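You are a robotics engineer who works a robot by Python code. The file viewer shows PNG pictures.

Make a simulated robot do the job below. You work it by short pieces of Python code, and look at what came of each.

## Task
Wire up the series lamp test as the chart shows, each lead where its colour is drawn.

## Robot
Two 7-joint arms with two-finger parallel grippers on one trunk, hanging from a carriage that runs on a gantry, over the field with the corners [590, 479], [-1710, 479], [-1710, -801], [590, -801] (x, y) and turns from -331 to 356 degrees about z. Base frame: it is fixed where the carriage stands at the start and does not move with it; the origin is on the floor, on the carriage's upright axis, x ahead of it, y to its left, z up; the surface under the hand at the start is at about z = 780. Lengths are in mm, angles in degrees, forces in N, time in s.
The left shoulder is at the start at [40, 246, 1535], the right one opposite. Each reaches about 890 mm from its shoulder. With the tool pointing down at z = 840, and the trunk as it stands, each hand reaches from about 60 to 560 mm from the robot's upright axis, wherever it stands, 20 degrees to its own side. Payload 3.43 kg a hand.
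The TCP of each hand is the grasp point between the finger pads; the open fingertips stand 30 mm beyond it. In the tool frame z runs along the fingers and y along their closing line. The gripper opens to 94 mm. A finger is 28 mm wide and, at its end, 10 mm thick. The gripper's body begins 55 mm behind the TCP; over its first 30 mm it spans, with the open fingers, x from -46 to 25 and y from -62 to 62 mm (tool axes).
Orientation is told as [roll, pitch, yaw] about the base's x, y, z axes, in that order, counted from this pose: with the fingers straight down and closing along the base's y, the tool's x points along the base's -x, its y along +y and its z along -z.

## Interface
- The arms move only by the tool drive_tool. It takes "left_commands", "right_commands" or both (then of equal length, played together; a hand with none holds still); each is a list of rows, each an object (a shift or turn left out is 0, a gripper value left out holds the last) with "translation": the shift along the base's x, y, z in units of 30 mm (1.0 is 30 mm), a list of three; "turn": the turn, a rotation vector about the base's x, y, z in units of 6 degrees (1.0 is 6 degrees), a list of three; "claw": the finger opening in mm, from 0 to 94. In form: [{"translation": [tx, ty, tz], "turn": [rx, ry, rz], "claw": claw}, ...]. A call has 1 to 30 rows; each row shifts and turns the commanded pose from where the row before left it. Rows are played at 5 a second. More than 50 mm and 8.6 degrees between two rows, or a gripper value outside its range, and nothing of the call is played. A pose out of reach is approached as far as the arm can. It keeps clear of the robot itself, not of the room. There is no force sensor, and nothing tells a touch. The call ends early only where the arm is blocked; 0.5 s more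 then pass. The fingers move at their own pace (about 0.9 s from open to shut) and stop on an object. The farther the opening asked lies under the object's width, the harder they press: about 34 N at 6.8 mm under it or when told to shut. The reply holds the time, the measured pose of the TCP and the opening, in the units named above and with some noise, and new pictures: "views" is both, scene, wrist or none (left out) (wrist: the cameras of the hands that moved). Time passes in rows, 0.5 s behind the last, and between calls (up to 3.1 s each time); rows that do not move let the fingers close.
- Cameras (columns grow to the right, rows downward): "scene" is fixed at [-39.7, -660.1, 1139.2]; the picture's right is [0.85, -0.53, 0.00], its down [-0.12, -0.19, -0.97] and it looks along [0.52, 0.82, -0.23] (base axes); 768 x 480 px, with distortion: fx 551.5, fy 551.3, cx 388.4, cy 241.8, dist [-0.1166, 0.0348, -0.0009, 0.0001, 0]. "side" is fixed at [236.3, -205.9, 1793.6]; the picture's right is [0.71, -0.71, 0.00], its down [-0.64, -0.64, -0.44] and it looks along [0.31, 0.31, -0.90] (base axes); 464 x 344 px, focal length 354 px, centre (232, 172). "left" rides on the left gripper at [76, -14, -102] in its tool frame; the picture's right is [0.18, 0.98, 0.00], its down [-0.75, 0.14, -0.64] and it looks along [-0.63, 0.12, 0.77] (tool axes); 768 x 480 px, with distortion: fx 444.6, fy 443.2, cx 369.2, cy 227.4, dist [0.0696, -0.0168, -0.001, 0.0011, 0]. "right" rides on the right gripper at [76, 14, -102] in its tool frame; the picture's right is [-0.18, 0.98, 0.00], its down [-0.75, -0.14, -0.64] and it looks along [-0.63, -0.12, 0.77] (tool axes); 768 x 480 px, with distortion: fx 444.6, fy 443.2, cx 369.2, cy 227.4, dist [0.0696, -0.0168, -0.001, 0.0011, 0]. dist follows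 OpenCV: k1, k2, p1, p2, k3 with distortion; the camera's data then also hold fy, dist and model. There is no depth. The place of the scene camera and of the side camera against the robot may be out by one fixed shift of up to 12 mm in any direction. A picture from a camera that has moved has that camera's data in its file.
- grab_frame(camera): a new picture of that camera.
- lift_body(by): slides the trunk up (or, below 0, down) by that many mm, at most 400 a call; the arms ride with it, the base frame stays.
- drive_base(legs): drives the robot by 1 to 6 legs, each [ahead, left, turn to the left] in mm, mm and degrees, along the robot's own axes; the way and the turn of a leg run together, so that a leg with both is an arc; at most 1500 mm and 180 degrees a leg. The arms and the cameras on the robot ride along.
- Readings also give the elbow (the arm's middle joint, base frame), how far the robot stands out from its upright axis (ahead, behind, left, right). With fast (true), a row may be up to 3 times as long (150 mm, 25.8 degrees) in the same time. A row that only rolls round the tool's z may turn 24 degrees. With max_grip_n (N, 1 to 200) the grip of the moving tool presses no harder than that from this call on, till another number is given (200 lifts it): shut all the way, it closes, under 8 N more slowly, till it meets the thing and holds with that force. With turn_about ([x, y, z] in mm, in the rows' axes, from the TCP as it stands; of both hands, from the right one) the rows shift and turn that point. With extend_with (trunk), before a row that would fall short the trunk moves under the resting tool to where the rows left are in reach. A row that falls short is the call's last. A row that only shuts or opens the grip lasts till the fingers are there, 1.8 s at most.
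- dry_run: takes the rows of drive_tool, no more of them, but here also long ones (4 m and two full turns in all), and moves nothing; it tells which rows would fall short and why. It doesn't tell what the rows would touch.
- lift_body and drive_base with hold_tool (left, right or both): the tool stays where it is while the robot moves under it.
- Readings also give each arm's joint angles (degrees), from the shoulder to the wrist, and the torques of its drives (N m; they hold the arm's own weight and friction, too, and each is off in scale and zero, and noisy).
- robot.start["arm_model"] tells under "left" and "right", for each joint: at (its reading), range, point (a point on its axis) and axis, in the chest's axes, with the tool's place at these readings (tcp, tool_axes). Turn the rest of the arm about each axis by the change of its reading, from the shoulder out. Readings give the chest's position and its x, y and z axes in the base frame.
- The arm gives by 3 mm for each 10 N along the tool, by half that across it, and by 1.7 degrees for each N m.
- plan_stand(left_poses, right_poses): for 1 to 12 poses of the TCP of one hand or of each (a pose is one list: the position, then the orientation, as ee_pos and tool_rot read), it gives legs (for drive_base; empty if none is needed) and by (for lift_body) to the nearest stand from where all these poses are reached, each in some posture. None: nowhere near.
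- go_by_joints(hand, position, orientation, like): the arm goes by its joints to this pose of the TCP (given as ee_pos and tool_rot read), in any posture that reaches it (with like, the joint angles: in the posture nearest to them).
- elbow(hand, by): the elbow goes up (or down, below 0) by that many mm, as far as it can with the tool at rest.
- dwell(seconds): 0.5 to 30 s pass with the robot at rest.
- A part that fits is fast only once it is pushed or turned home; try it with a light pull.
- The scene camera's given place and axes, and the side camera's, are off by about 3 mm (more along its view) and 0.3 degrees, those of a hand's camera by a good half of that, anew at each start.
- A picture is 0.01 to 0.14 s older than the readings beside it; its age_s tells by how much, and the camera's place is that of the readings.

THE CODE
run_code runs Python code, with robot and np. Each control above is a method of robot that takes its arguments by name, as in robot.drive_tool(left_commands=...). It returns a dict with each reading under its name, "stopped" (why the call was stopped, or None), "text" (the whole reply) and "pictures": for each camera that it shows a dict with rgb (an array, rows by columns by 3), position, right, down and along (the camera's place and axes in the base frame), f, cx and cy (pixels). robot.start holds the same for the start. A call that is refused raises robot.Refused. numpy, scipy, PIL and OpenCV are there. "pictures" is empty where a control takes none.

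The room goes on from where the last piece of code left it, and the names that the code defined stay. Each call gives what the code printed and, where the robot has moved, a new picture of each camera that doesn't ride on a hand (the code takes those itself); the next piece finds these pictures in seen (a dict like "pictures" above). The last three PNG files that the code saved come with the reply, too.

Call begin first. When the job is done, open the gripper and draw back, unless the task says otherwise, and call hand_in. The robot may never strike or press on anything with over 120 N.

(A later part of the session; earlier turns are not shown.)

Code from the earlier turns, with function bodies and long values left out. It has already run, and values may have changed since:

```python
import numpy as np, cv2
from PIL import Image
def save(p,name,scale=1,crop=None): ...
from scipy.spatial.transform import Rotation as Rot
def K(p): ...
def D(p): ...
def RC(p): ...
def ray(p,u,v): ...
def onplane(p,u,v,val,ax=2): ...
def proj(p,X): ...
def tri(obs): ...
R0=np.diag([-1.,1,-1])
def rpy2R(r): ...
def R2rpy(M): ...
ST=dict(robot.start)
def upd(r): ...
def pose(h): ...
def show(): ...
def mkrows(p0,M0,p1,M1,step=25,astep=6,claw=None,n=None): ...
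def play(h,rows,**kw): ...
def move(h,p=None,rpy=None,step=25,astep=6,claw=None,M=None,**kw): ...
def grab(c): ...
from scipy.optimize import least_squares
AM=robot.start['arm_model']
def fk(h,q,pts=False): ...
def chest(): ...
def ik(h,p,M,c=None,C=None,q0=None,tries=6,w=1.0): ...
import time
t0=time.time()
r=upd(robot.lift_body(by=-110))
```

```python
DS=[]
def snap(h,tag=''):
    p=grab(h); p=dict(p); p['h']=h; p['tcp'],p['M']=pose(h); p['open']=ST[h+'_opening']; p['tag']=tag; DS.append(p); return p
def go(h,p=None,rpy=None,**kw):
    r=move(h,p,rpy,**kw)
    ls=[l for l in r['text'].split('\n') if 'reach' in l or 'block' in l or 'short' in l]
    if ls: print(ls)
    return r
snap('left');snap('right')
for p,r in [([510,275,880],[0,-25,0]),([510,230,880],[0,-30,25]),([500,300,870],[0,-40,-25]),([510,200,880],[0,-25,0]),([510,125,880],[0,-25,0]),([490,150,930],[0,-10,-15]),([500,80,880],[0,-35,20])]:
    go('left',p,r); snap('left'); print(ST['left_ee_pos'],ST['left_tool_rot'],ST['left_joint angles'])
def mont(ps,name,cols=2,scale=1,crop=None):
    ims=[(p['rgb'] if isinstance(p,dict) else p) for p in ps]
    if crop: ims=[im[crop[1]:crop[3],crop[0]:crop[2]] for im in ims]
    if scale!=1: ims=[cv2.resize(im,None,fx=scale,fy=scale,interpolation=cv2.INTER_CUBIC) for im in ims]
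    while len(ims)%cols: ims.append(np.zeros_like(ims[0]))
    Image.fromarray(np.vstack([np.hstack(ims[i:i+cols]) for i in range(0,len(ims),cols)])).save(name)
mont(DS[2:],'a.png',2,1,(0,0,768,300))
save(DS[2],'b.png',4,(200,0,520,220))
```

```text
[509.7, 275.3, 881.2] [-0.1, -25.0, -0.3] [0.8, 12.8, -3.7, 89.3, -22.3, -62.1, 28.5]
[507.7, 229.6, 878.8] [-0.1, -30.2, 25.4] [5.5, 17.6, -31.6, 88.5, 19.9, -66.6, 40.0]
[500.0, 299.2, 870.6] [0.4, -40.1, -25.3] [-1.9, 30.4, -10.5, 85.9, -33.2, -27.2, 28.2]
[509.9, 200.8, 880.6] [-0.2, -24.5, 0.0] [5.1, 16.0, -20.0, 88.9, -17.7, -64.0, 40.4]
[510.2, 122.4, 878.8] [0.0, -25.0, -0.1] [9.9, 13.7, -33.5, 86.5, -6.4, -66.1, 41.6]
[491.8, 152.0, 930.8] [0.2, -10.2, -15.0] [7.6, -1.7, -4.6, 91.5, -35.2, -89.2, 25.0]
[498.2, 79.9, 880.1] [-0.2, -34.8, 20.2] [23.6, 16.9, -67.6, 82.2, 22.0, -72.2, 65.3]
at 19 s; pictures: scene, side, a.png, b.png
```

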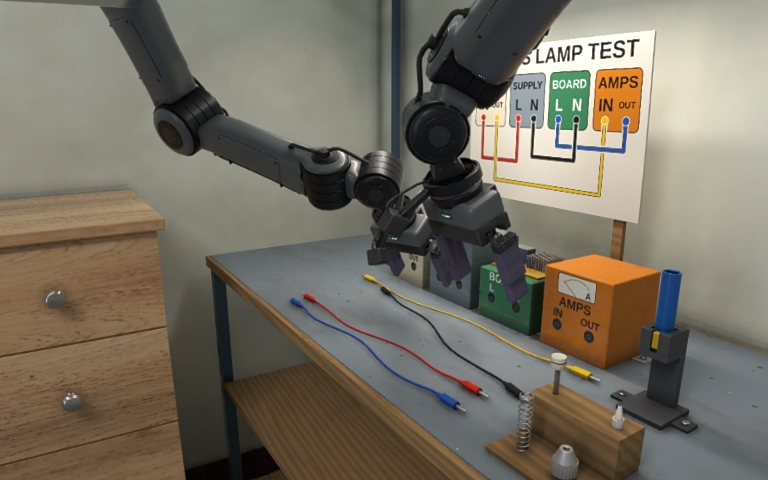

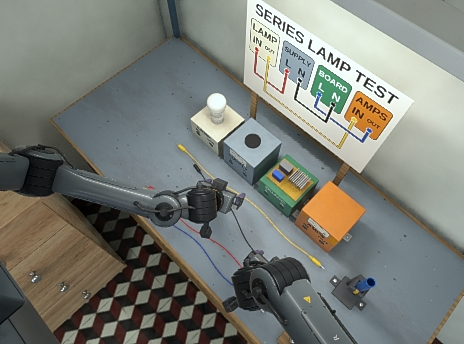

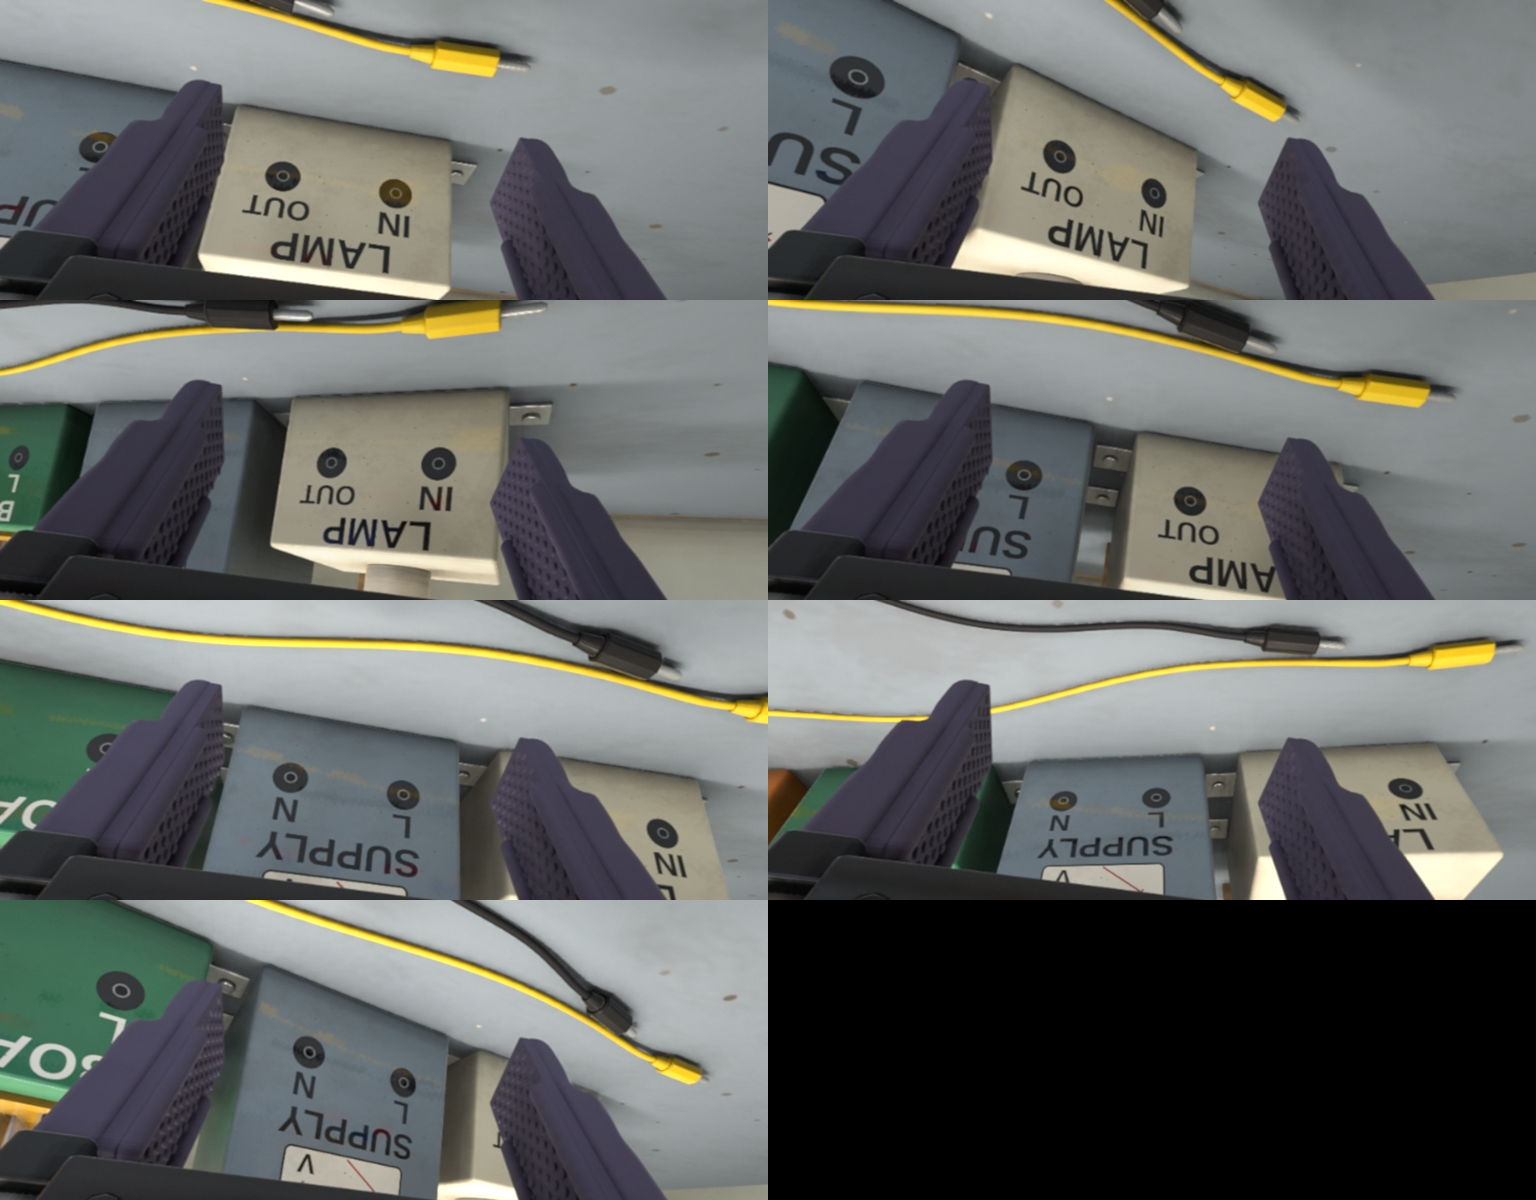

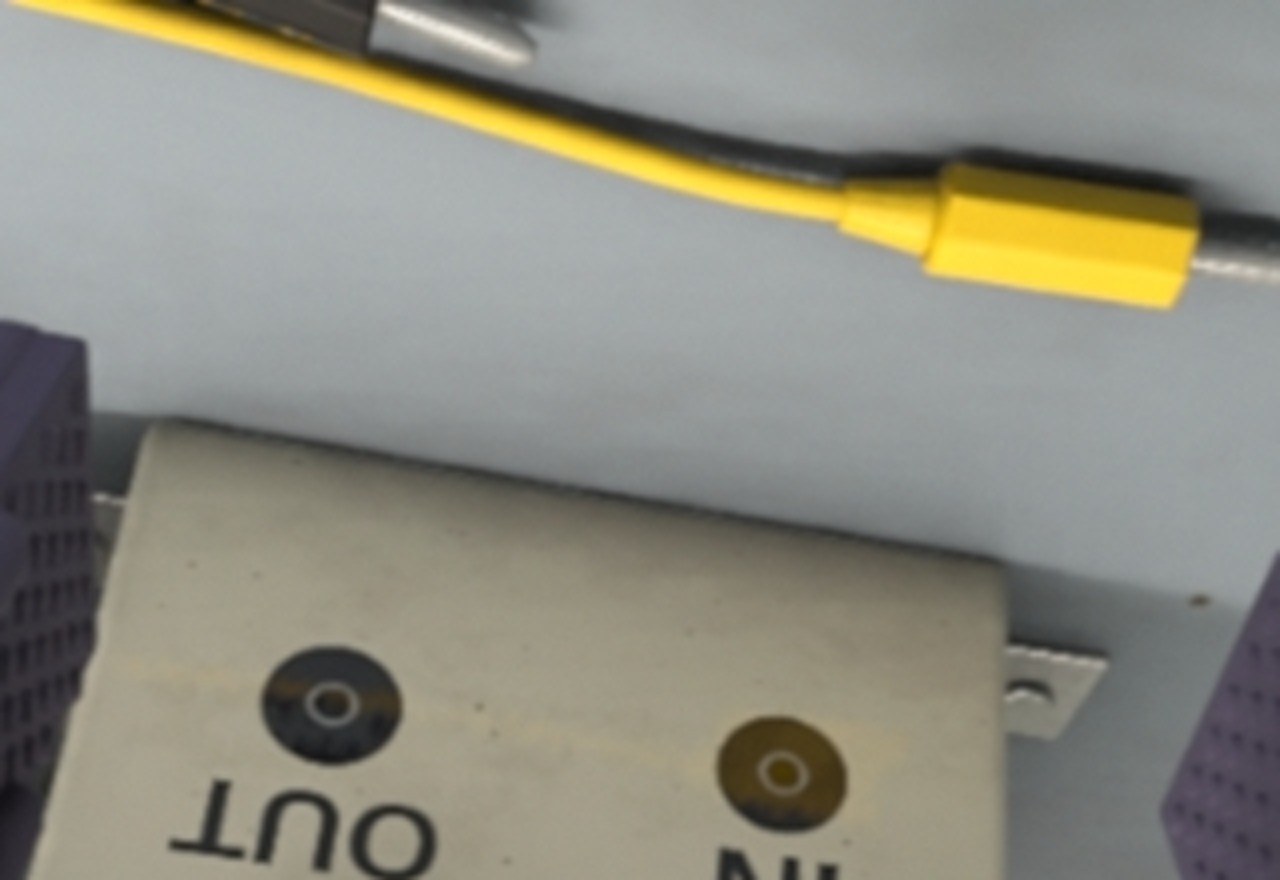

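```python
go('left',[500,20,885],[0,-25,0]); snap('left')
go('left',[440,200,930],[0,-20,0]); snap('left')
go('left',[440,300,950],[0,-20,0]); snap('left')
n0=len(DS)
for p,r in [([510,-170,885],[0,-25,0]),([500,-130,880],[0,-35,-25]),([500,-150,900],[0,-20,15]),([510,-95,880],[0,-25,0]),([510,-20,880],[0,-25,0]),([490,-50,930],[0,-10,20]),([495,-10,880],[0,-38,25]),([500,30,885],[0,-25,15])]:
    go('right',p,r); snap('right'); print(ST['right_ee_pos'],ST['right_tool_rot'],ST['right_joint angles'])
mont(DS[n0:],'a.png',2,1,(0,0,768,300))
```

```text
[510.1, -169.5, 886.2] [0.3, -25.1, 0.3] [65.7, 32.7, -110.2, 87.5, -36.0, -37.4, 133.0]
[500.1, -131.0, 880.3] [-0.1, -35.0, -25.3] [50.7, 23.4, -92.6, 81.6, -45.9, -65.4, 152.3]
[500.3, -151.0, 899.9] [0.0, -20.1, 15.0] [61.7, 34.5, -99.9, 88.5, -43.3, -32.6, 116.5]
[509.1, -94.9, 879.8] [0.0, -24.8, 0.4] [57.0, 24.0, -97.3, 81.4, -42.8, -44.5, 130.3]
[511.5, -18.6, 880.8] [-0.1, -24.8, -0.1] [55.1, 12.4, -94.2, 72.0, -46.2, -47.3, 132.2]
[486.6, -51.9, 930.7] [0.2, -10.4, 20.1] [61.8, 18.4, -90.7, 79.3, -65.1, -30.2, 123.2]
[496.5, -9.6, 879.7] [0.0, -37.9, 24.5] [56.8, 21.2, -108.8, 84.0, -11.9, -42.4, 99.0]
[500.0, 31.4, 885.2] [0.1, -25.0, 15.3] [53.1, 10.0, -92.0, 71.8, -41.8, -45.1, 114.3]
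at 35 s; pictures: scene, side, a.png
```

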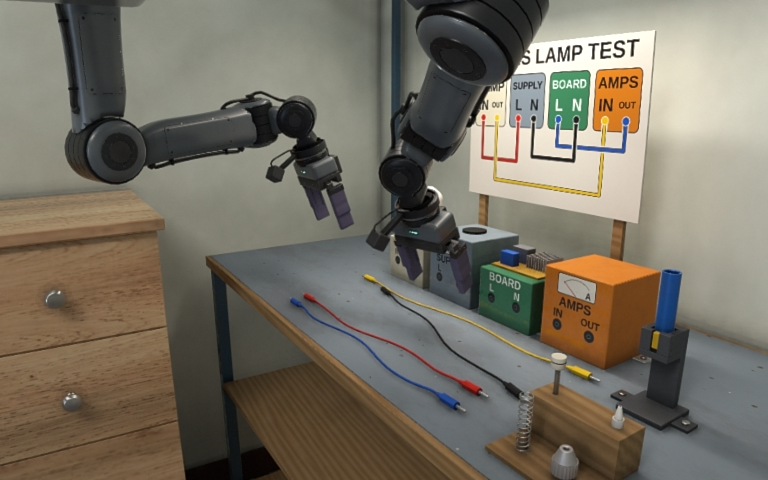

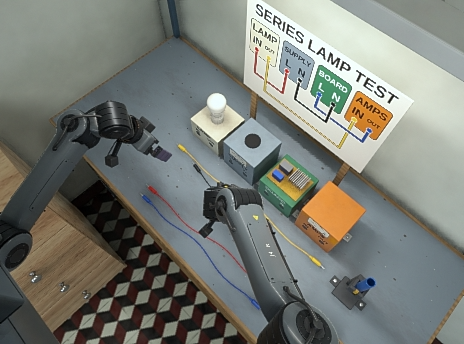

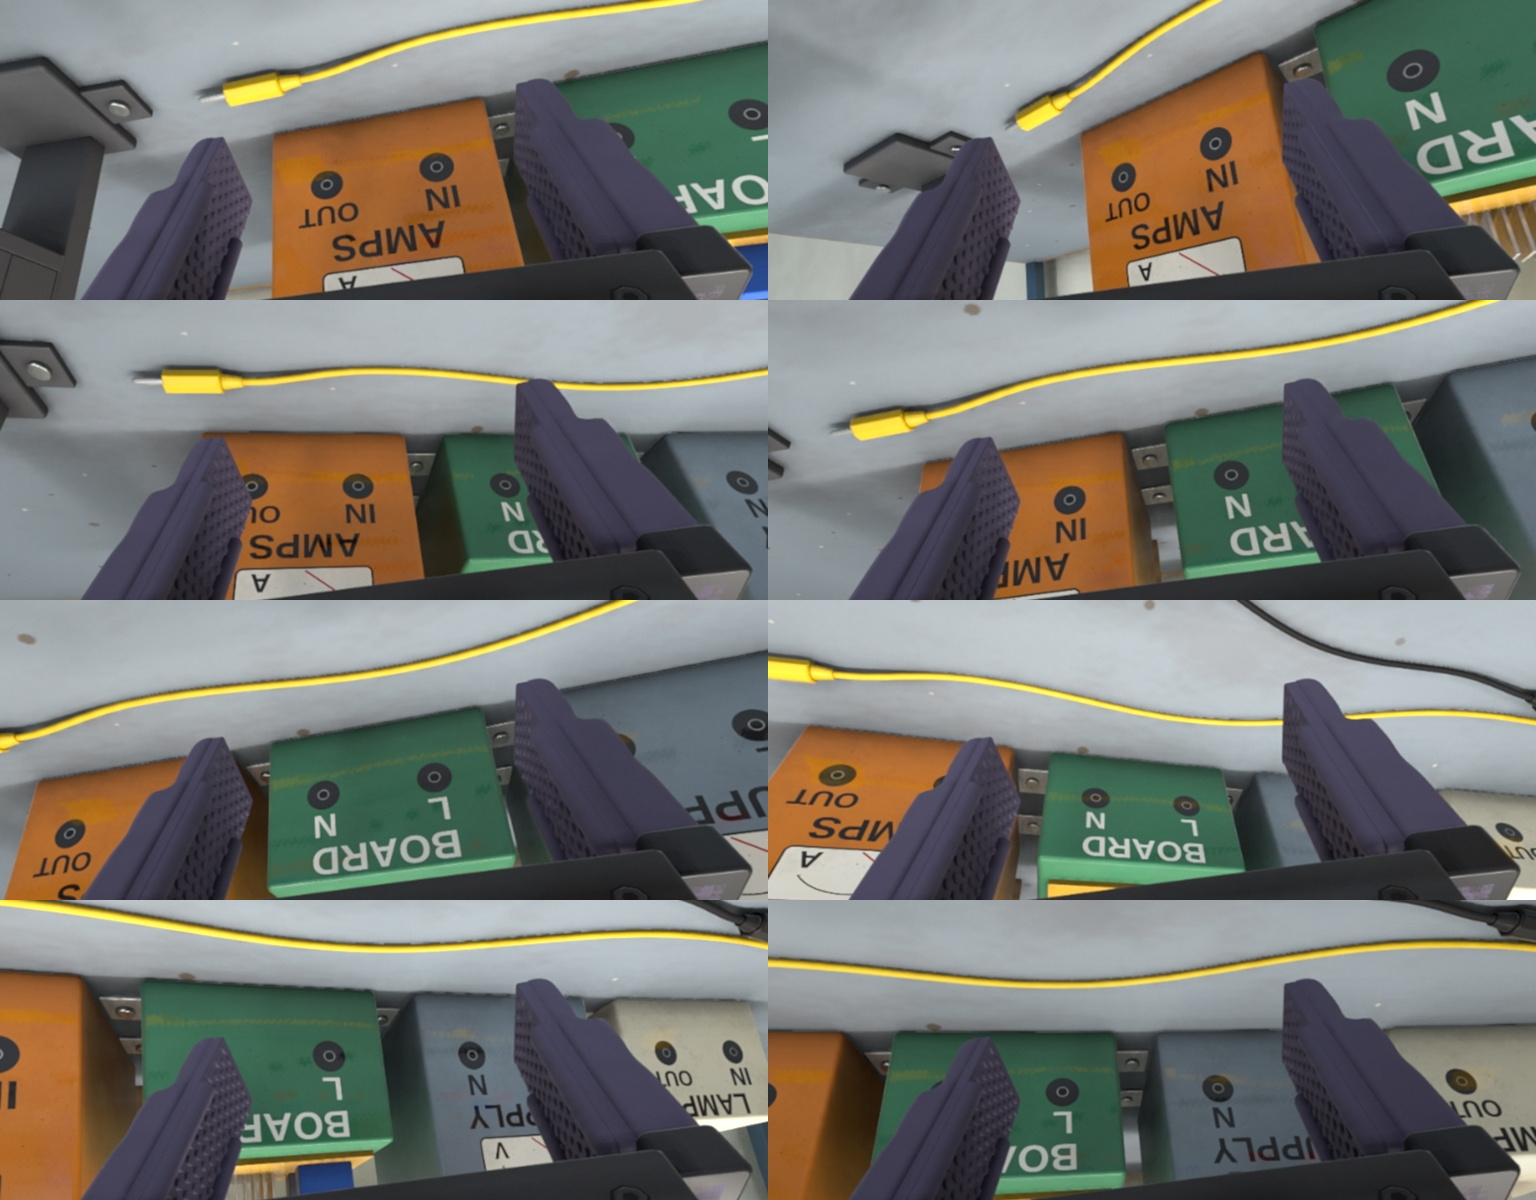

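```python
SK={'LI':[594,300,826],'LO':[594,241,826],'SL':[594,154,826],'SN':[594,95,826],'BL':[594,8,826],'BN':[594,-51,826],'AI':[594,-138,826],'AO':[594,-197,826]}
SK={k:np.array(v,float) for k,v in SK.items()}
def rect(p,c,u,v,hw,hh=None,res=0.2):
    hh=hh or hw
    a=np.arange(-hw,hw+1e-6,res);b=np.arange(-hh,hh+1e-6,res);A,B=np.meshgrid(a,b)
    X=np.array(c,float)+A[...,None]*np.array(u,float)+B[...,None]*np.array(v,float)
    uv=proj(p,X.reshape(-1,3)).reshape(A.shape+(2,)).astype(np.float32)
    return cv2.remap(p['rgb'],uv[...,0],uv[...,1],cv2.INTER_CUBIC)
def ringT(res=0.2,rr=2.75,Rr=8.6,hw=10):
    a=np.arange(-hw,hw+1e-6,res);A,B=np.meshgrid(a,a);r=np.hypot(A,B)
    T=np.where(r<Rr,0.0,0.6)+0.7*np.exp(-((r-rr)/0.6)**2)
    return cv2.GaussianBlur(T.astype(np.float32),(0,0),1.5)
def subpk(s):
    j,i=np.unravel_index(s.argmax(),s.shape)
    if 0<i<s.shape[1]-1 and 0<j<s.shape[0]-1:
        di=(s[j,i-1]-s[j,i+1])/(2*(s[j,i-1]-2*s[j,i]+s[j,i+1]));dj=(s[j-1,i]-s[j+1,i])/(2*(s[j-1,i]-2*s[j,i]+s[j+1,i]))
        return i+di,j+dj,s[j,i]
    return i,j,0
def findsock(p,c,hw=20):
    cc=(c-p['position'])@RC(p).T
    if cc[2]<50 or abs(cc[0]/cc[2])>0.85 or abs(cc[1]/cc[2])>0.6: return None
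    uv=proj(p,c)[0]
    if not(15<uv[0]<753 and 12<uv[1]<300): return None
    im=rect(p,c,[0,-1,0],[0,0,-1],hw); g=im.astype(np.float32).max(2)
    s=cv2.matchTemplate(g,ringT(),cv2.TM_CCOEFF_NORMED); i,j,sc_=subpk(s)
    dy=(i-(s.shape[1]-1)/2)*.2; dz=(j-(s.shape[0]-1)/2)*.2
    X=c+np.array([0,-dy,-dz])
    # refine on ring only
    im=rect(p,X,[0,-1,0],[0,0,-1],6); g=im.astype(np.float32)[...,2]
    s=cv2.matchTemplate(g,ringT(hw=4.4),cv2.TM_CCOEFF_NORMED); i,j,sc2=subpk(s)
    X2=X+np.array([0,-(i-(s.shape[1]-1)/2)*.2,-(j-(s.shape[0]-1)/2)*.2])
    return X2,sc_,sc2,np.linalg.norm(X2-X)
OB=[];tiles=[]
for i,p in enumerate(DS):
    for k,c in SK.items():
        f=findsock(p,c)
        if f and f[1]>0.6 and f[2]>0.5:
            OB.append((i,k,proj(p,f[0])[0])); print(i,p['h'],k,f[0],np.round(f[1:],2).tolist())
            t=rect(p,f[0],[0,-1,0],[0,0,-1],12).copy(); cv2.drawMarker(t,(60,60),(255,0,0),0,8); tiles.append(t)
mont(tiles,'a.png',10)
```

```text
0 left LI [594.  299.3 825.9] [0.95, 0.92, 0.16]
0 left LO [594.  241.1 825.9] [0.96, 0.94, 0.15]
0 left SL [594.  155.8 825.9] [0.89, 0.86, 0.08]
1 right BL [594.    0.7 821.9] [0.97, 0.94, 0.25]
1 right AI [ 594.  -143.8  822.6] [0.95, 0.93, 0.28]
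1 right AO [ 594.  -202.3  823. ] [0.94, 0.93, 0.09]
2 left LI [594.  298.2 826.5] [0.96, 0.95, 0.23]
2 left LO [594.  240.3 826.5] [0.97, 0.95, 0.14]
2 left SL [594.  155.4 826.6] [0.72, 0.81, 0.08]
3 left LI [594.  295.8 826.1] [0.96, 0.95, 0.27]
3 left LO [594.  237.9 826.1] [0.97, 0.95, 0.22]
3 left SL [594.  153.1 826. ] [0.97, 0.94, 0.18]
4 left LI [594.  301.5 824.6] [0.97, 0.97, 0.07]
4 left LO [594.  243.7 824.7] [0.96, 0.94, 0.08]
5 left LO [594.  237.9 827.2] [0.96, 0.94, 0.17]
5 left SL [594.  153.5 827.3] [0.97, 0.96, 0.14]
6 left LI [594.  293.4 825.5] [0.96, 0.96, 0.36]
6 left SL [594.  150.8 825.4] [0.97, 0.95, 0.2]
6 left SN [594.   93.  825.4] [0.98, 0.96, 0.11]
6 left BL [594.    8.1 825.3] [0.68, 0.59, 0.13]
7 left LI [594.  295.5 829.4] [0.95, 0.95, 0.29]
7 left SL [594.  152.3 828.9] [0.98, 0.95, 0.22]
7 left SN [594.   94.2 828.6] [0.95, 0.87, 0.4]
8 left SL [594.  148.1 824.2] [0.96, 0.92, 0.16]
8 left SN [594.   90.2 824.1] [0.97, 0.88, 0.13]
8 left BL [594.    5.4 824. ] [0.98, 0.95, 0.09]
9 left LO [594.  231.9 826.4] [0.95, 0.94, 0.49]
9 left SN [594.   88.8 826.4] [0.93, 0.97, 0.29]
9 left BL [594.    3.7 826.3] [0.98, 0.97, 0.11]
9 left AI [ 594.  -139.2  826.3] [0.64, 0.97, 0.42]
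10 left LI [594.  296.5 827.7] [0.94, 0.88, 0.12]
10 left LO [594.  238.2 827.5] [0.96, 0.92, 0.24]
10 left SL [594.  152.9 827.4] [0.97, 0.91, 0.13]
10 left BL [594.    9.4 827.1] [0.98, 0.95, 0.16]
11 left LI [594.  299.9 826.2] [0.94, 0.82, 0.12]
11 left LO [594.  241.5 826.2] [0.95, 0.94, 0.06]
11 left SN [594.   97.3 825.8] [0.95, 0.93, 0.2]
12 right AI [ 594.  -143.8  822.2] [0.96, 0.97, 0.23]
12 right AO [ 594.  -201.4  822.4] [0.96, 0.97, 0.16]
13 right BN [594.  -56.1 823.4] [0.98, 0.94, 0.09]
13 right AI [ 594.  -140.4  823.7] [0.97, 0.95, 0.11]
13 right AO [ 594.  -197.7  823.8] [0.96, 0.95, 0.14]
14 right BN [594.  -58.8 824.7] [0.98, 0.96, 0.22]
14 right AI [ 594.  -143.8  825.2] [0.95, 0.93, 0.17]
14 right AO [ 594.  -201.7  825.5] [0.72, 0.75, 0.08]
15 right BN [594.  -55.6 823.4] [0.99, 0.97, 0.11]
15 right AI [ 594.  -140.1  823.7] [0.97, 0.97, 0.16]
16 right BL [594.    2.8 823.4] [0.98, 0.96, 0.13]
16 right BN [594.  -54.8 823.7] [0.98, 0.96, 0.12]
16 right AO [ 594.  -196.4  824.6] [0.96, 0.96, 0.2]
17 right LO [594.  233.2 824.6] [0.93, 0.89, 0.58]
17 right BL [594.    3.9 825.9] [0.95, 0.92, 0.22]
17 right BN [594.  -54.  826.2] [0.97, 0.93, 0.23]
17 right AO [ 594.  -196.5  827.1] [0.95, 0.93, 0.2]
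18 right LI [594.  290.9 820.8] [0.95, 0.92, 0.54]
18 right LO [594.  232.6 821.1] [0.94, 0.9, 0.46]
18 right SN [594.   89.  821.8] [0.96, 0.9, 0.26]
18 right BL [594.    3.9 822.2] [0.98, 0.97, 0.07]
19 right SN [594.   87.9 823.7] [0.95, 0.97, 0.23]
19 right BL [594.    3.3 824.1] [0.98, 0.96, 0.11]
at 35 s; pictures: a.png
```

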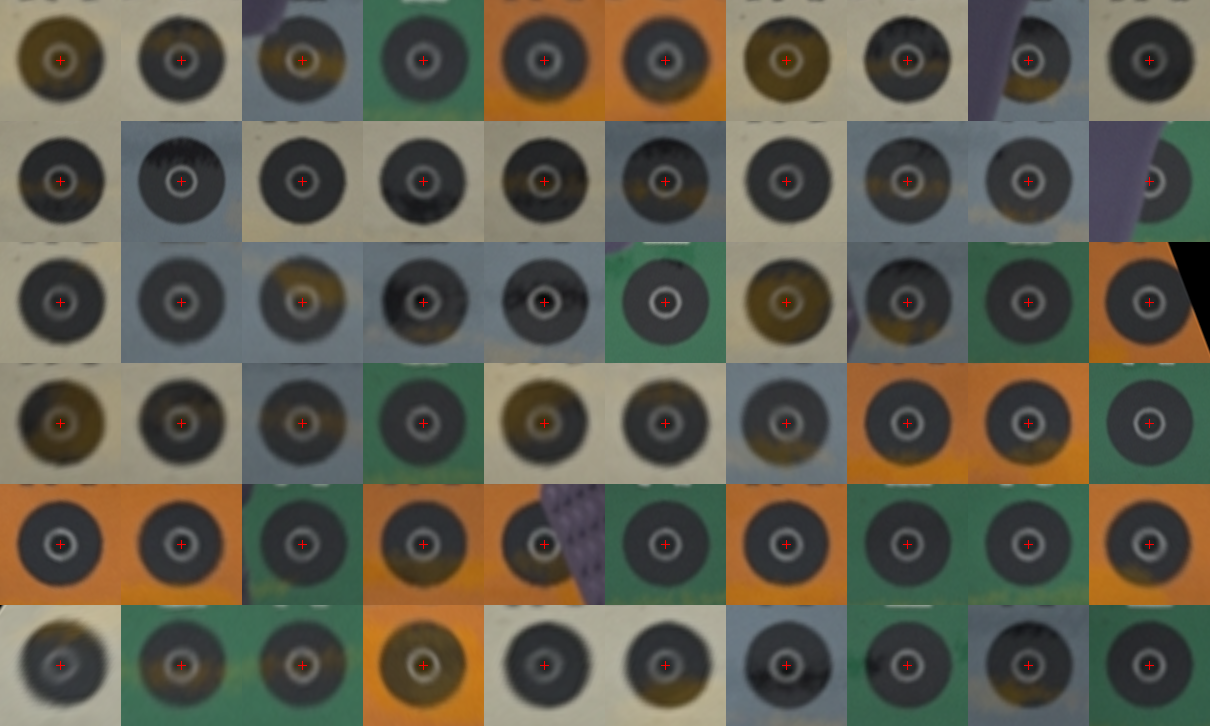

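```python
names=list(SK)
def corr(p,d):
    # d: rot(deg, camera axes), shift(mm, camera axes)
    q=dict(p); M=RC(p); M2=Rot.from_rotvec(d[:3],degrees=True).as_matrix()@M
    q['right'],q['down'],q['along']=M2; q['position']=np.array(p['position'])+M.T@d[3:6]; return q
def res1(x):
    he={'left':x[0:6],'right':x[6:12]}; S=x[12:].reshape(-1,3); out=[]
    cams={i:corr(DS[i],he[DS[i]['h']]) for i in set(o[0] for o in OB)}
    for i,k,uv in OB: out+=list(proj(cams[i],S[names.index(k)])[0]-uv)
    return np.r_[out,x[0:3]/.3,x[3:6]/3,x[6:9]/.3,x[9:12]/3]
x0=np.r_[np.zeros(12),np.array([SK[k] for k in names]).ravel()]
r=least_squares(res1,x0); np.set_printoptions(precision=2,suppress=True)
print(r.x[:12]); print(r.x[12:].reshape(-1,3)); e=r.fun[:2*len(OB)].reshape(-1,2); print(e.std(0))
for (i,k,uv),ee in zip(OB,e): print(i,k,ee,end='; ')
print()
for p in DS[:6]+DS[12:15]: print(p['M'].T@(p['position']-p['tcp']), (RC(p)@p['M']).ravel().round(4).tolist())
```

```text
[ 0.13 -0.04  0.05 -0.13 -2.94  0.33  0.06  0.21 -0.32  0.45 -0.51 -0.84]
[[ 600.38  299.95  819.65]
 [ 600.32  239.87  819.99]
 [ 600.4   151.92  819.77]
 [ 600.82   91.78  818.94]
 [ 600.68    4.    819.13]
 [ 598.91  -55.57  820.89]
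 [ 599.62 -143.32  819.9 ]
 [ 599.87 -203.08  819.47]]
[1.22 0.93]
0 LI [0.14 1.12]; 0 LO [-0.39  1.37]; 0 SL [-0.93  1.03]; 1 BL [0.74 0.57]; 1 AI [1.15 0.99]; 1 AO [1.1 0.7]; 2 LI [ 1.27 -0.37]; 2 LO [ 1.2  -0.06]; 2 SL [ 1.49 -0.58]; 3 LI [-0.08 -0.61]; 3 LO [-0.19 -0.13]; 3 SL [-0.65 -0.53]; 4 LI [-0.29 -0.31]; 4 LO [-1.14 -0.19]; 5 LO [ 0.71 -1.08]; 5 SL [ 0.14 -1.79]; 6 LI [0.2  1.16]; 6 SL [-0.27  1.31]; 6 SN [-0.71  0.3 ]; 6 BL [-0.59  0.5 ]; 7 LI [-1.79 -0.14]; 7 SL [-0.1   0.22]; 7 SN [ 0.37 -0.02]; 8 SL [0.21 1.7 ]; 8 SN [-0.63  0.6 ]; 8 BL [-1.42  0.94]; 9 LO [0.46 0.21]; 9 SN [ 0.37 -1.06]; 9 BL [ 1.26 -0.83]; 9 AI [ 1.34 -0.79]; 10 LI [ 0.66 -1.3 ]; 10 LO [ 0.55 -0.74]; 10 SL [ 0.37 -1.02]; 10 BL [ 0.11 -1.44]; 11 LI [-0.3   0.88]; 11 LO [-0.62  1.16]; 11 SN [-0.45  0.72]; 12 AI [0.86 2.22]; 12 AO [0.24 2.15]; 13 BN [-0.28 -0.99]; 13 AI [-1.66 -0.95]; 13 AO [-1.61 -0.99]; 14 BN [ 1.42 -0.66]; 14 AI [ 0.45 -1.15]; 14 AO [ 0.75 -1.29]; 15 BN [-0.89  1.  ]; 15 AI [-1.86  0.7 ]; 16 BL [ 2.03 -0.35]; 16 BN [1.67 0.91]; 16 AO [ 1.7  -0.27]; 17 LO [-1.18 -0.48]; 17 BL [-2.84 -0.6 ]; 17 BN [-2.1 -0.3]; 17 AO [-1.79 -0.57]; 18 LI [0.5  0.24]; 18 LO [0.1  0.73]; 18 SN [-2.02  0.03]; 18 BL [-2.14  0.52]; 19 SN [ 2.72 -1.04]; 19 BL [ 2.88 -0.64]; 
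[  76.98  -15.06 -102.82] [0.1853, 0.9827, -0.0018, -0.7538, 0.1409, -0.6418, -0.6305, 0.1202, 0.7668]
[  77.28   14.03 -102.05] [-0.183, 0.9831, -0.0, -0.7546, -0.1405, -0.641, -0.6302, -0.1173, 0.7676]
[  76.12  -14.97 -102.99] [0.1866, 0.9824, -0.0007, -0.7532, 0.1426, -0.6421, -0.6307, 0.1204, 0.7666]
[  74.67  -13.78 -103.49] [0.187, 0.9824, -0.0022, -0.7532, 0.142, -0.6423, -0.6307, 0.1218, 0.7664]
[  75.2   -13.84 -101.72] [0.184, 0.9829, 0.0002, -0.7538, 0.1413, -0.6417, -0.6308, 0.1179, 0.767]
[  74.43  -14.66 -101.89] [0.1855, 0.9826, -0.0004, -0.7548, 0.1423, -0.6403, -0.6292, 0.1191, 0.7681]
[  76.87   13.82 -100.87] [-0.1854, 0.9827, 0.0003, -0.7549, -0.1423, -0.6402, -0.6291, -0.119, 0.7682]
[  76.71   13.46 -102.08] [-0.1822, 0.9833, -0.0016, -0.7535, -0.1406, -0.6423, -0.6318, -0.1158, 0.7665]
[  76.18   14.56 -104.02] [-0.1842, 0.9829, -0.0015, -0.7554, -0.1426, -0.6395, -0.6288, -0.1167, 0.7688]
at 35 s; pictures: none, as the robot has not moved
```

```python
HE={'left':r.x[0:6].copy(),'right':r.x[6:12].copy()}
SK={k:np.array([600.2,y,819.7]) for k,y in zip(names,[300,240,152,92,4,-56,-144,-204])}
CAMT={'left':np.array([76,-14,-102.]),'right':np.array([76,14,-102.])}
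def settle(s=0.5): return upd(robot.dwell(seconds=s))
def snap(h,tag='',wait=0.5):
    if wait: settle(wait)
    p=dict(grab(h)); p['h']=h; p['tcp'],p['M']=pose(h); p['open']=ST[h+'_opening']; p['tag']=tag; DS.append(p); return p
def C(p): return corr(p,HE[p['h']])
def topview(p,x0,x1,y0,y1,z=786,res=0.4,grid=20):
    c=[(x0+x1)/2,(y0+y1)/2,z]; im=rect(p,c,[0,-1,0],[-1,0,0],(y1-y0)/2,(x1-x0)/2,res).copy()
    if grid:
        for x in range(int(np.ceil(x0/grid))*grid,int(x1)+1,grid):
            j=int(round((x1-x)/res)); cv2.line(im,(0,j),(8,j),(255,255,255),1); cv2.putText(im,str(x),(10,j+4),0,0.4,(255,255,255),1)
        for y in range(int(np.ceil(y0/grid))*grid,int(y1)+1,grid):
            i=int(round((y1-y)/res)); cv2.line(im,(i,0),(i,8),(255,255,255),1); cv2.putText(im,str(y),(i-12,20),0,0.4,(255,255,255),1)
    return im
go('right',[400,-150,960],[0,-5,0]); a=snap('right')
go('left',[430,250,900],[0,-5,0]); b=snap('left')
print(a['M'].T@(a['position']-a['tcp']),b['M'].T@(b['position']-b['tcp']))
show()
save(topview(C(a),380,600,-320,-60,res=0.3),'a.png');save(topview(C(b),400,600,130,380,res=0.3),'b.png')
mont([a,b],'c.png',1,1,(0,0,768,300))
```

```text
[  77.96   13.68 -102.71] [  73.72  -12.59 -102.47]
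left [428.0, 248.7, 899.4] [0.1, -5.3, 0.3] 93.8 q [-0.7, -1.4, 10.1, 96.6, -44.0, -90.5, 34.1] elb [67.2, 244.2, 1087.7]
right [402.8, -151.1, 959.0] [0.1, -4.9, -0.2] 94.0 q [57.6, 35.8, -85.1, 103.0, -78.4, -32.9, 152.6] elb [291.1, -420.1, 1272.5]
t 39.2 chest [0.6, -0.2, 1423.7] [-0.5, 2.4, -0.2]
at 39 s; pictures: scene, side, a.png, b.png, c.png
```

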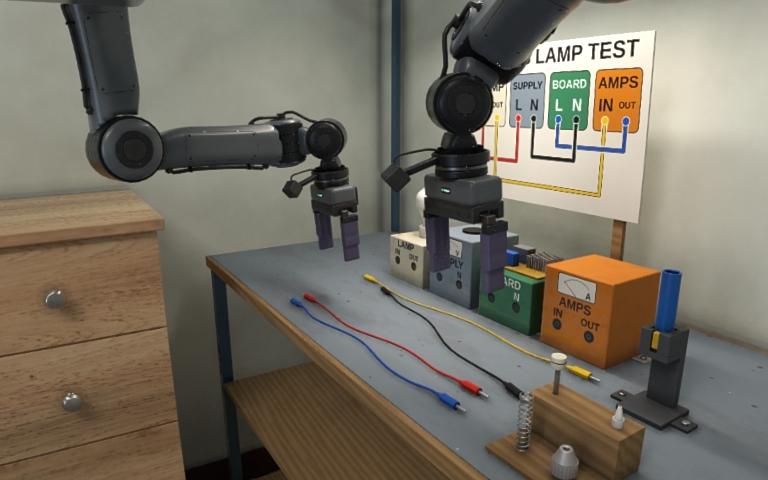

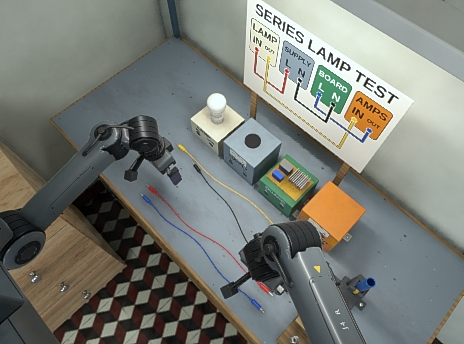

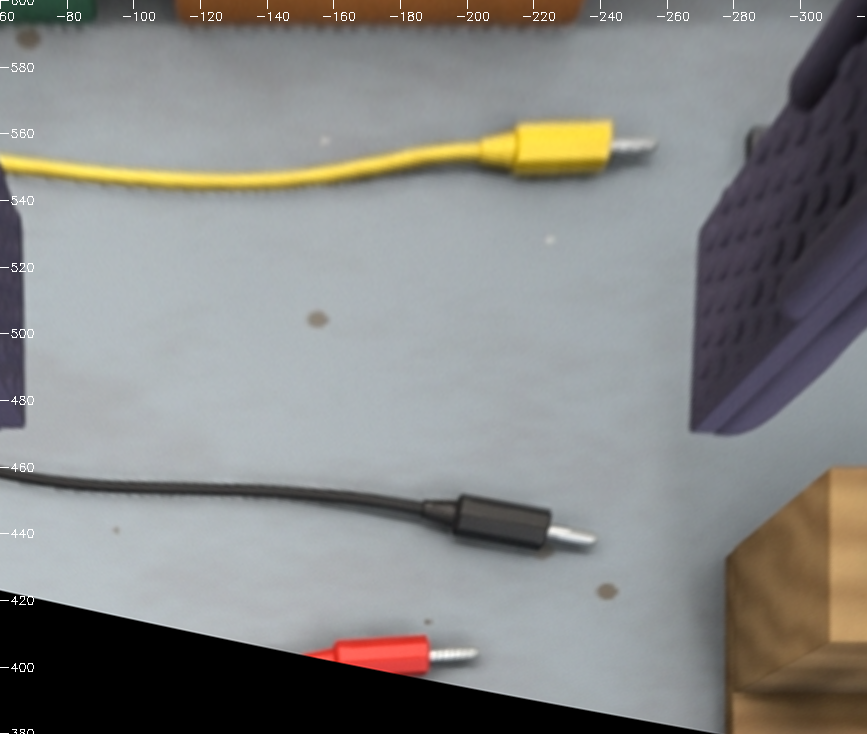

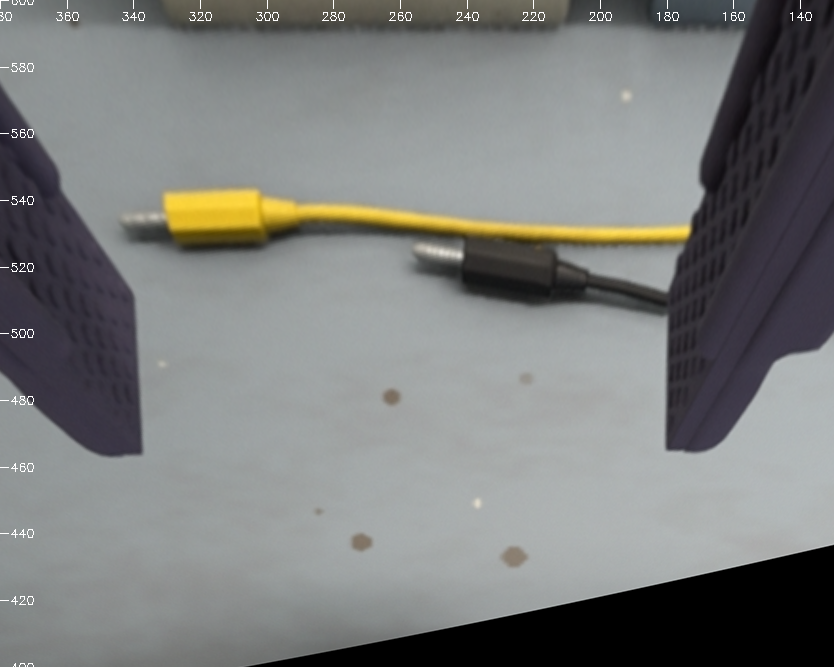

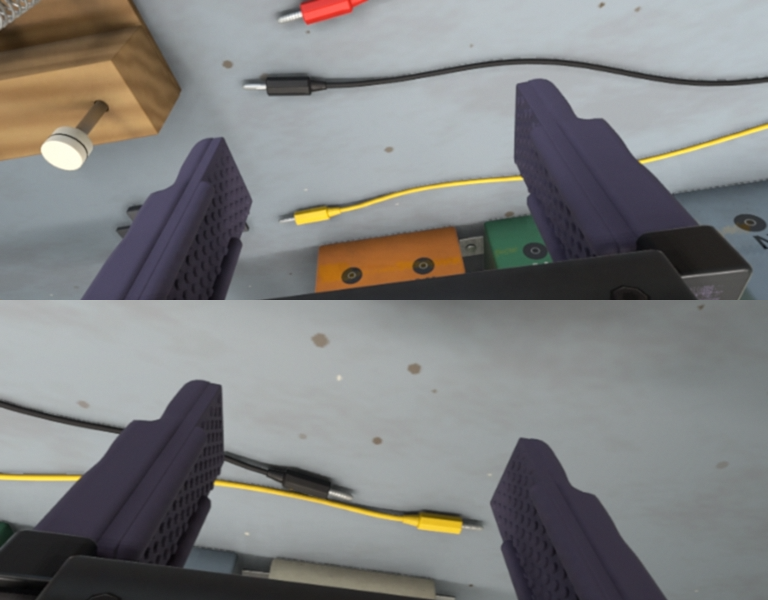

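```python
for i in range(4):
    settle(0.5); r=robot.grab_frame(camera='left'); p=r['pictures']['left']; print(ST['left_ee_pos'],ST['left_tool_rot'],p['position'],p['along'].tolist(),ST['left_joint angles'])
print(r.keys())
CR={'left':np.array([[0.1845,0.9828,0],[-0.754,0.1415,-0.6414],[-0.6304,0.1185,0.7672]]),'right':np.array([[-0.1845,0.9828,0],[-0.754,-0.1415,-0.6414],[-0.6304,-0.1185,0.7672]])}
def fromtcp(p):
    q=dict(p); q['position']=p['tcp']+p['M']@CAMT[p['h']]; q['right'],q['down'],q['along']=CR[p['h']]@p['M'].T; return q
DSb=DS; DS=[fromtcp(p) for p in DSb]
r2=least_squares(res1,x0); DS=DSb
print(r2.x[:12]); print(r2.x[12:].reshape(-1,3)); print(r2.fun[:2*len(OB)].reshape(-1,2).std(0))
for p in DS: print(p['h'],p['position']-p['tcp']-p['M']@CAMT[p['h']],p['age_s'])
```

```text
[427.9, 248.8, 899.4] [0.1, -5.3, 0.3] [345.2 235.6 994.6] [0.6985, 0.1237, -0.7048] [-0.7, -1.4, 10.1, 96.6, -44.0, -90.5, 34.1]
[428.0, 248.7, 899.4] [0.1, -5.3, 0.3] [345.2 235.6 994.6] [0.6985, 0.1236, -0.7048] [-0.7, -1.4, 10.1, 96.6, -44.0, -90.5, 34.1]
[428.0, 248.7, 899.4] [0.1, -5.3, 0.3] [345.2 235.6 994.6] [0.6985, 0.1237, -0.7048] [-0.7, -1.4, 10.1, 96.6, -44.0, -90.5, 34.1]
[428.0, 248.7, 899.4] [0.1, -5.3, 0.3] [345.2 235.6 994.6] [0.6985, 0.1237, -0.7048] [-0.7, -1.4, 10.1, 96.6, -44.0, -90.5, 34.1]
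dict_keys(['stopped', 'text', 'taken', 'pictures'])
[-0.09  0.04  0.   -2.65  2.1  -0.47  0.16 -0.11 -0.28 -2.93  2.28 -1.58]
[[ 602.37  297.51  822.4 ]
 [ 601.64  237.54  823.1 ]
 [ 602.05  149.54  822.86]
 [ 601.1    89.62  823.01]
 [ 601.09    1.9   823.16]
 [ 602.94  -57.94  821.75]
 [ 601.46 -145.98  822.54]
 [ 602.41 -205.97  822.01]]
[0.61 0.92]
left [-1.24 -1.06  0.33] 0.038
right [-1.18  0.03 -0.5 ] 0.042
left [-0.53 -0.96  0.85] 0.044
left [0.27 0.37 1.95] 0.03
left [ 0.79 -0.19  0.31] 0.018
left [ 1.48 -0.66  0.56] 0.021
left [0.21 0.9  0.88] 0.023
left [-1.4  -0.37  2.42] 0.026
left [ 0.52 -0.24 -0.72] 0.03
left [-0.12 -0.1   0.98] 0.033
left [ 0.99 -0.59  0.3 ] 0.037
left [-0.08 -0.39  0.78] 0.04
right [-0.31 -0.18 -1.39] 0.013
right [-0.79 -0.22 -0.34] 0.016
right [-0.98  0.32  1.83] 0.02
right [-1.33  1.08  0.69] 0.023
right [-1.16 -1.37 -0.89] 0.025
right [0.59 2.11 0.45] 0.028
right [-0.91  0.11 -1.3 ] 0.031
right [-0.13 -1.68 -0.25] 0.033
right [-2.01 -0.32  0.54] 0.015
left [2.22 1.42 0.68] 0.014
at 41 s; pictures: scene, side
```

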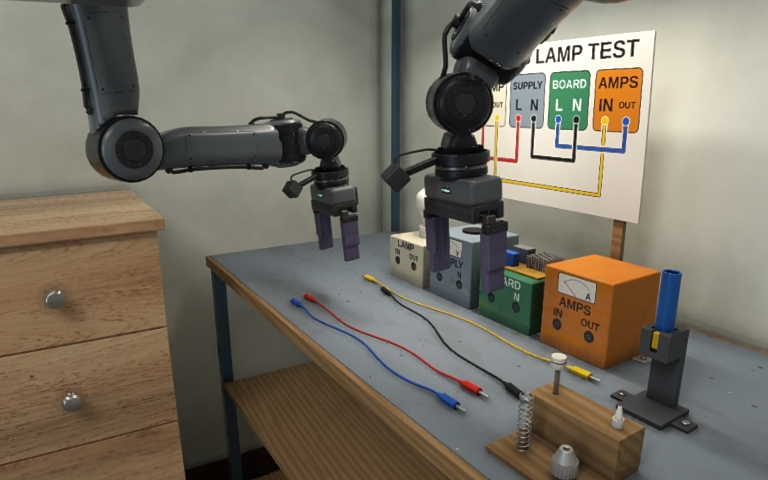

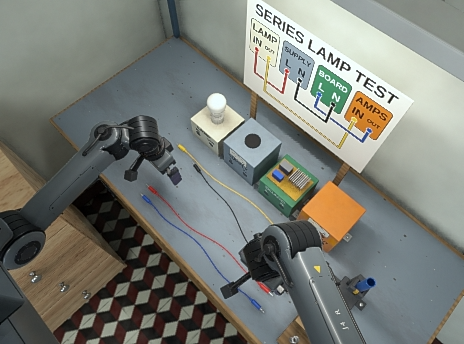

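```python
def toolcam(p,d=None):
    q=dict(p); q['position']=CAMT[p['h']]; q['right'],q['down'],q['along']=CR[p['h']]
    return q if d is None else corr(q,d)
def claw(h,v,n=1,**kw): return upd(robot.drive_tool(**{h+'_commands':[{'claw':v}]*n},**kw))
F={}
for o in(94,50,13,0):
    upd(robot.drive_tool(left_commands=[{'claw':o}]*2,right_commands=[{'claw':o}]*2))
    F['left',o]=snap('left');F['right',o]=snap('right',wait=0); print(o,ST['left_opening'],ST['right_opening'])
mont([F['left',o] for o in(94,50,13,0)],'a.png',2,2,(170,50,600,300))
mont([F['right',o] for o in(94,50,13,0)],'b.png',2,2,(170,50,600,300))
def sideview(p,y,d=None):
    im=rect(toolcam(p,d),[0,y,0],[-1,0,0],[0,0,1],30,40,0.125).copy()
    for x in(-14,0,14): cv2.line(im,(int((30-x)*8),0),(int((30-x)*8),640),(255,255,0),1)
    for z in(0,30): cv2.line(im,(0,(40+z)*8),(480,(40+z)*8),(255,255,0),1)
    return im
mont([sideview(F['left',94],47),sideview(F['left',94],-47),sideview(F['right',94],47),sideview(F['right',94],-47)],'c.png',4)
```

```text
94 93.8 94.0
50 49.5 50.0
13 12.5 13.0
0 0.0 0.1
at 47 s; pictures: scene, side, a.png, b.png, c.png
```

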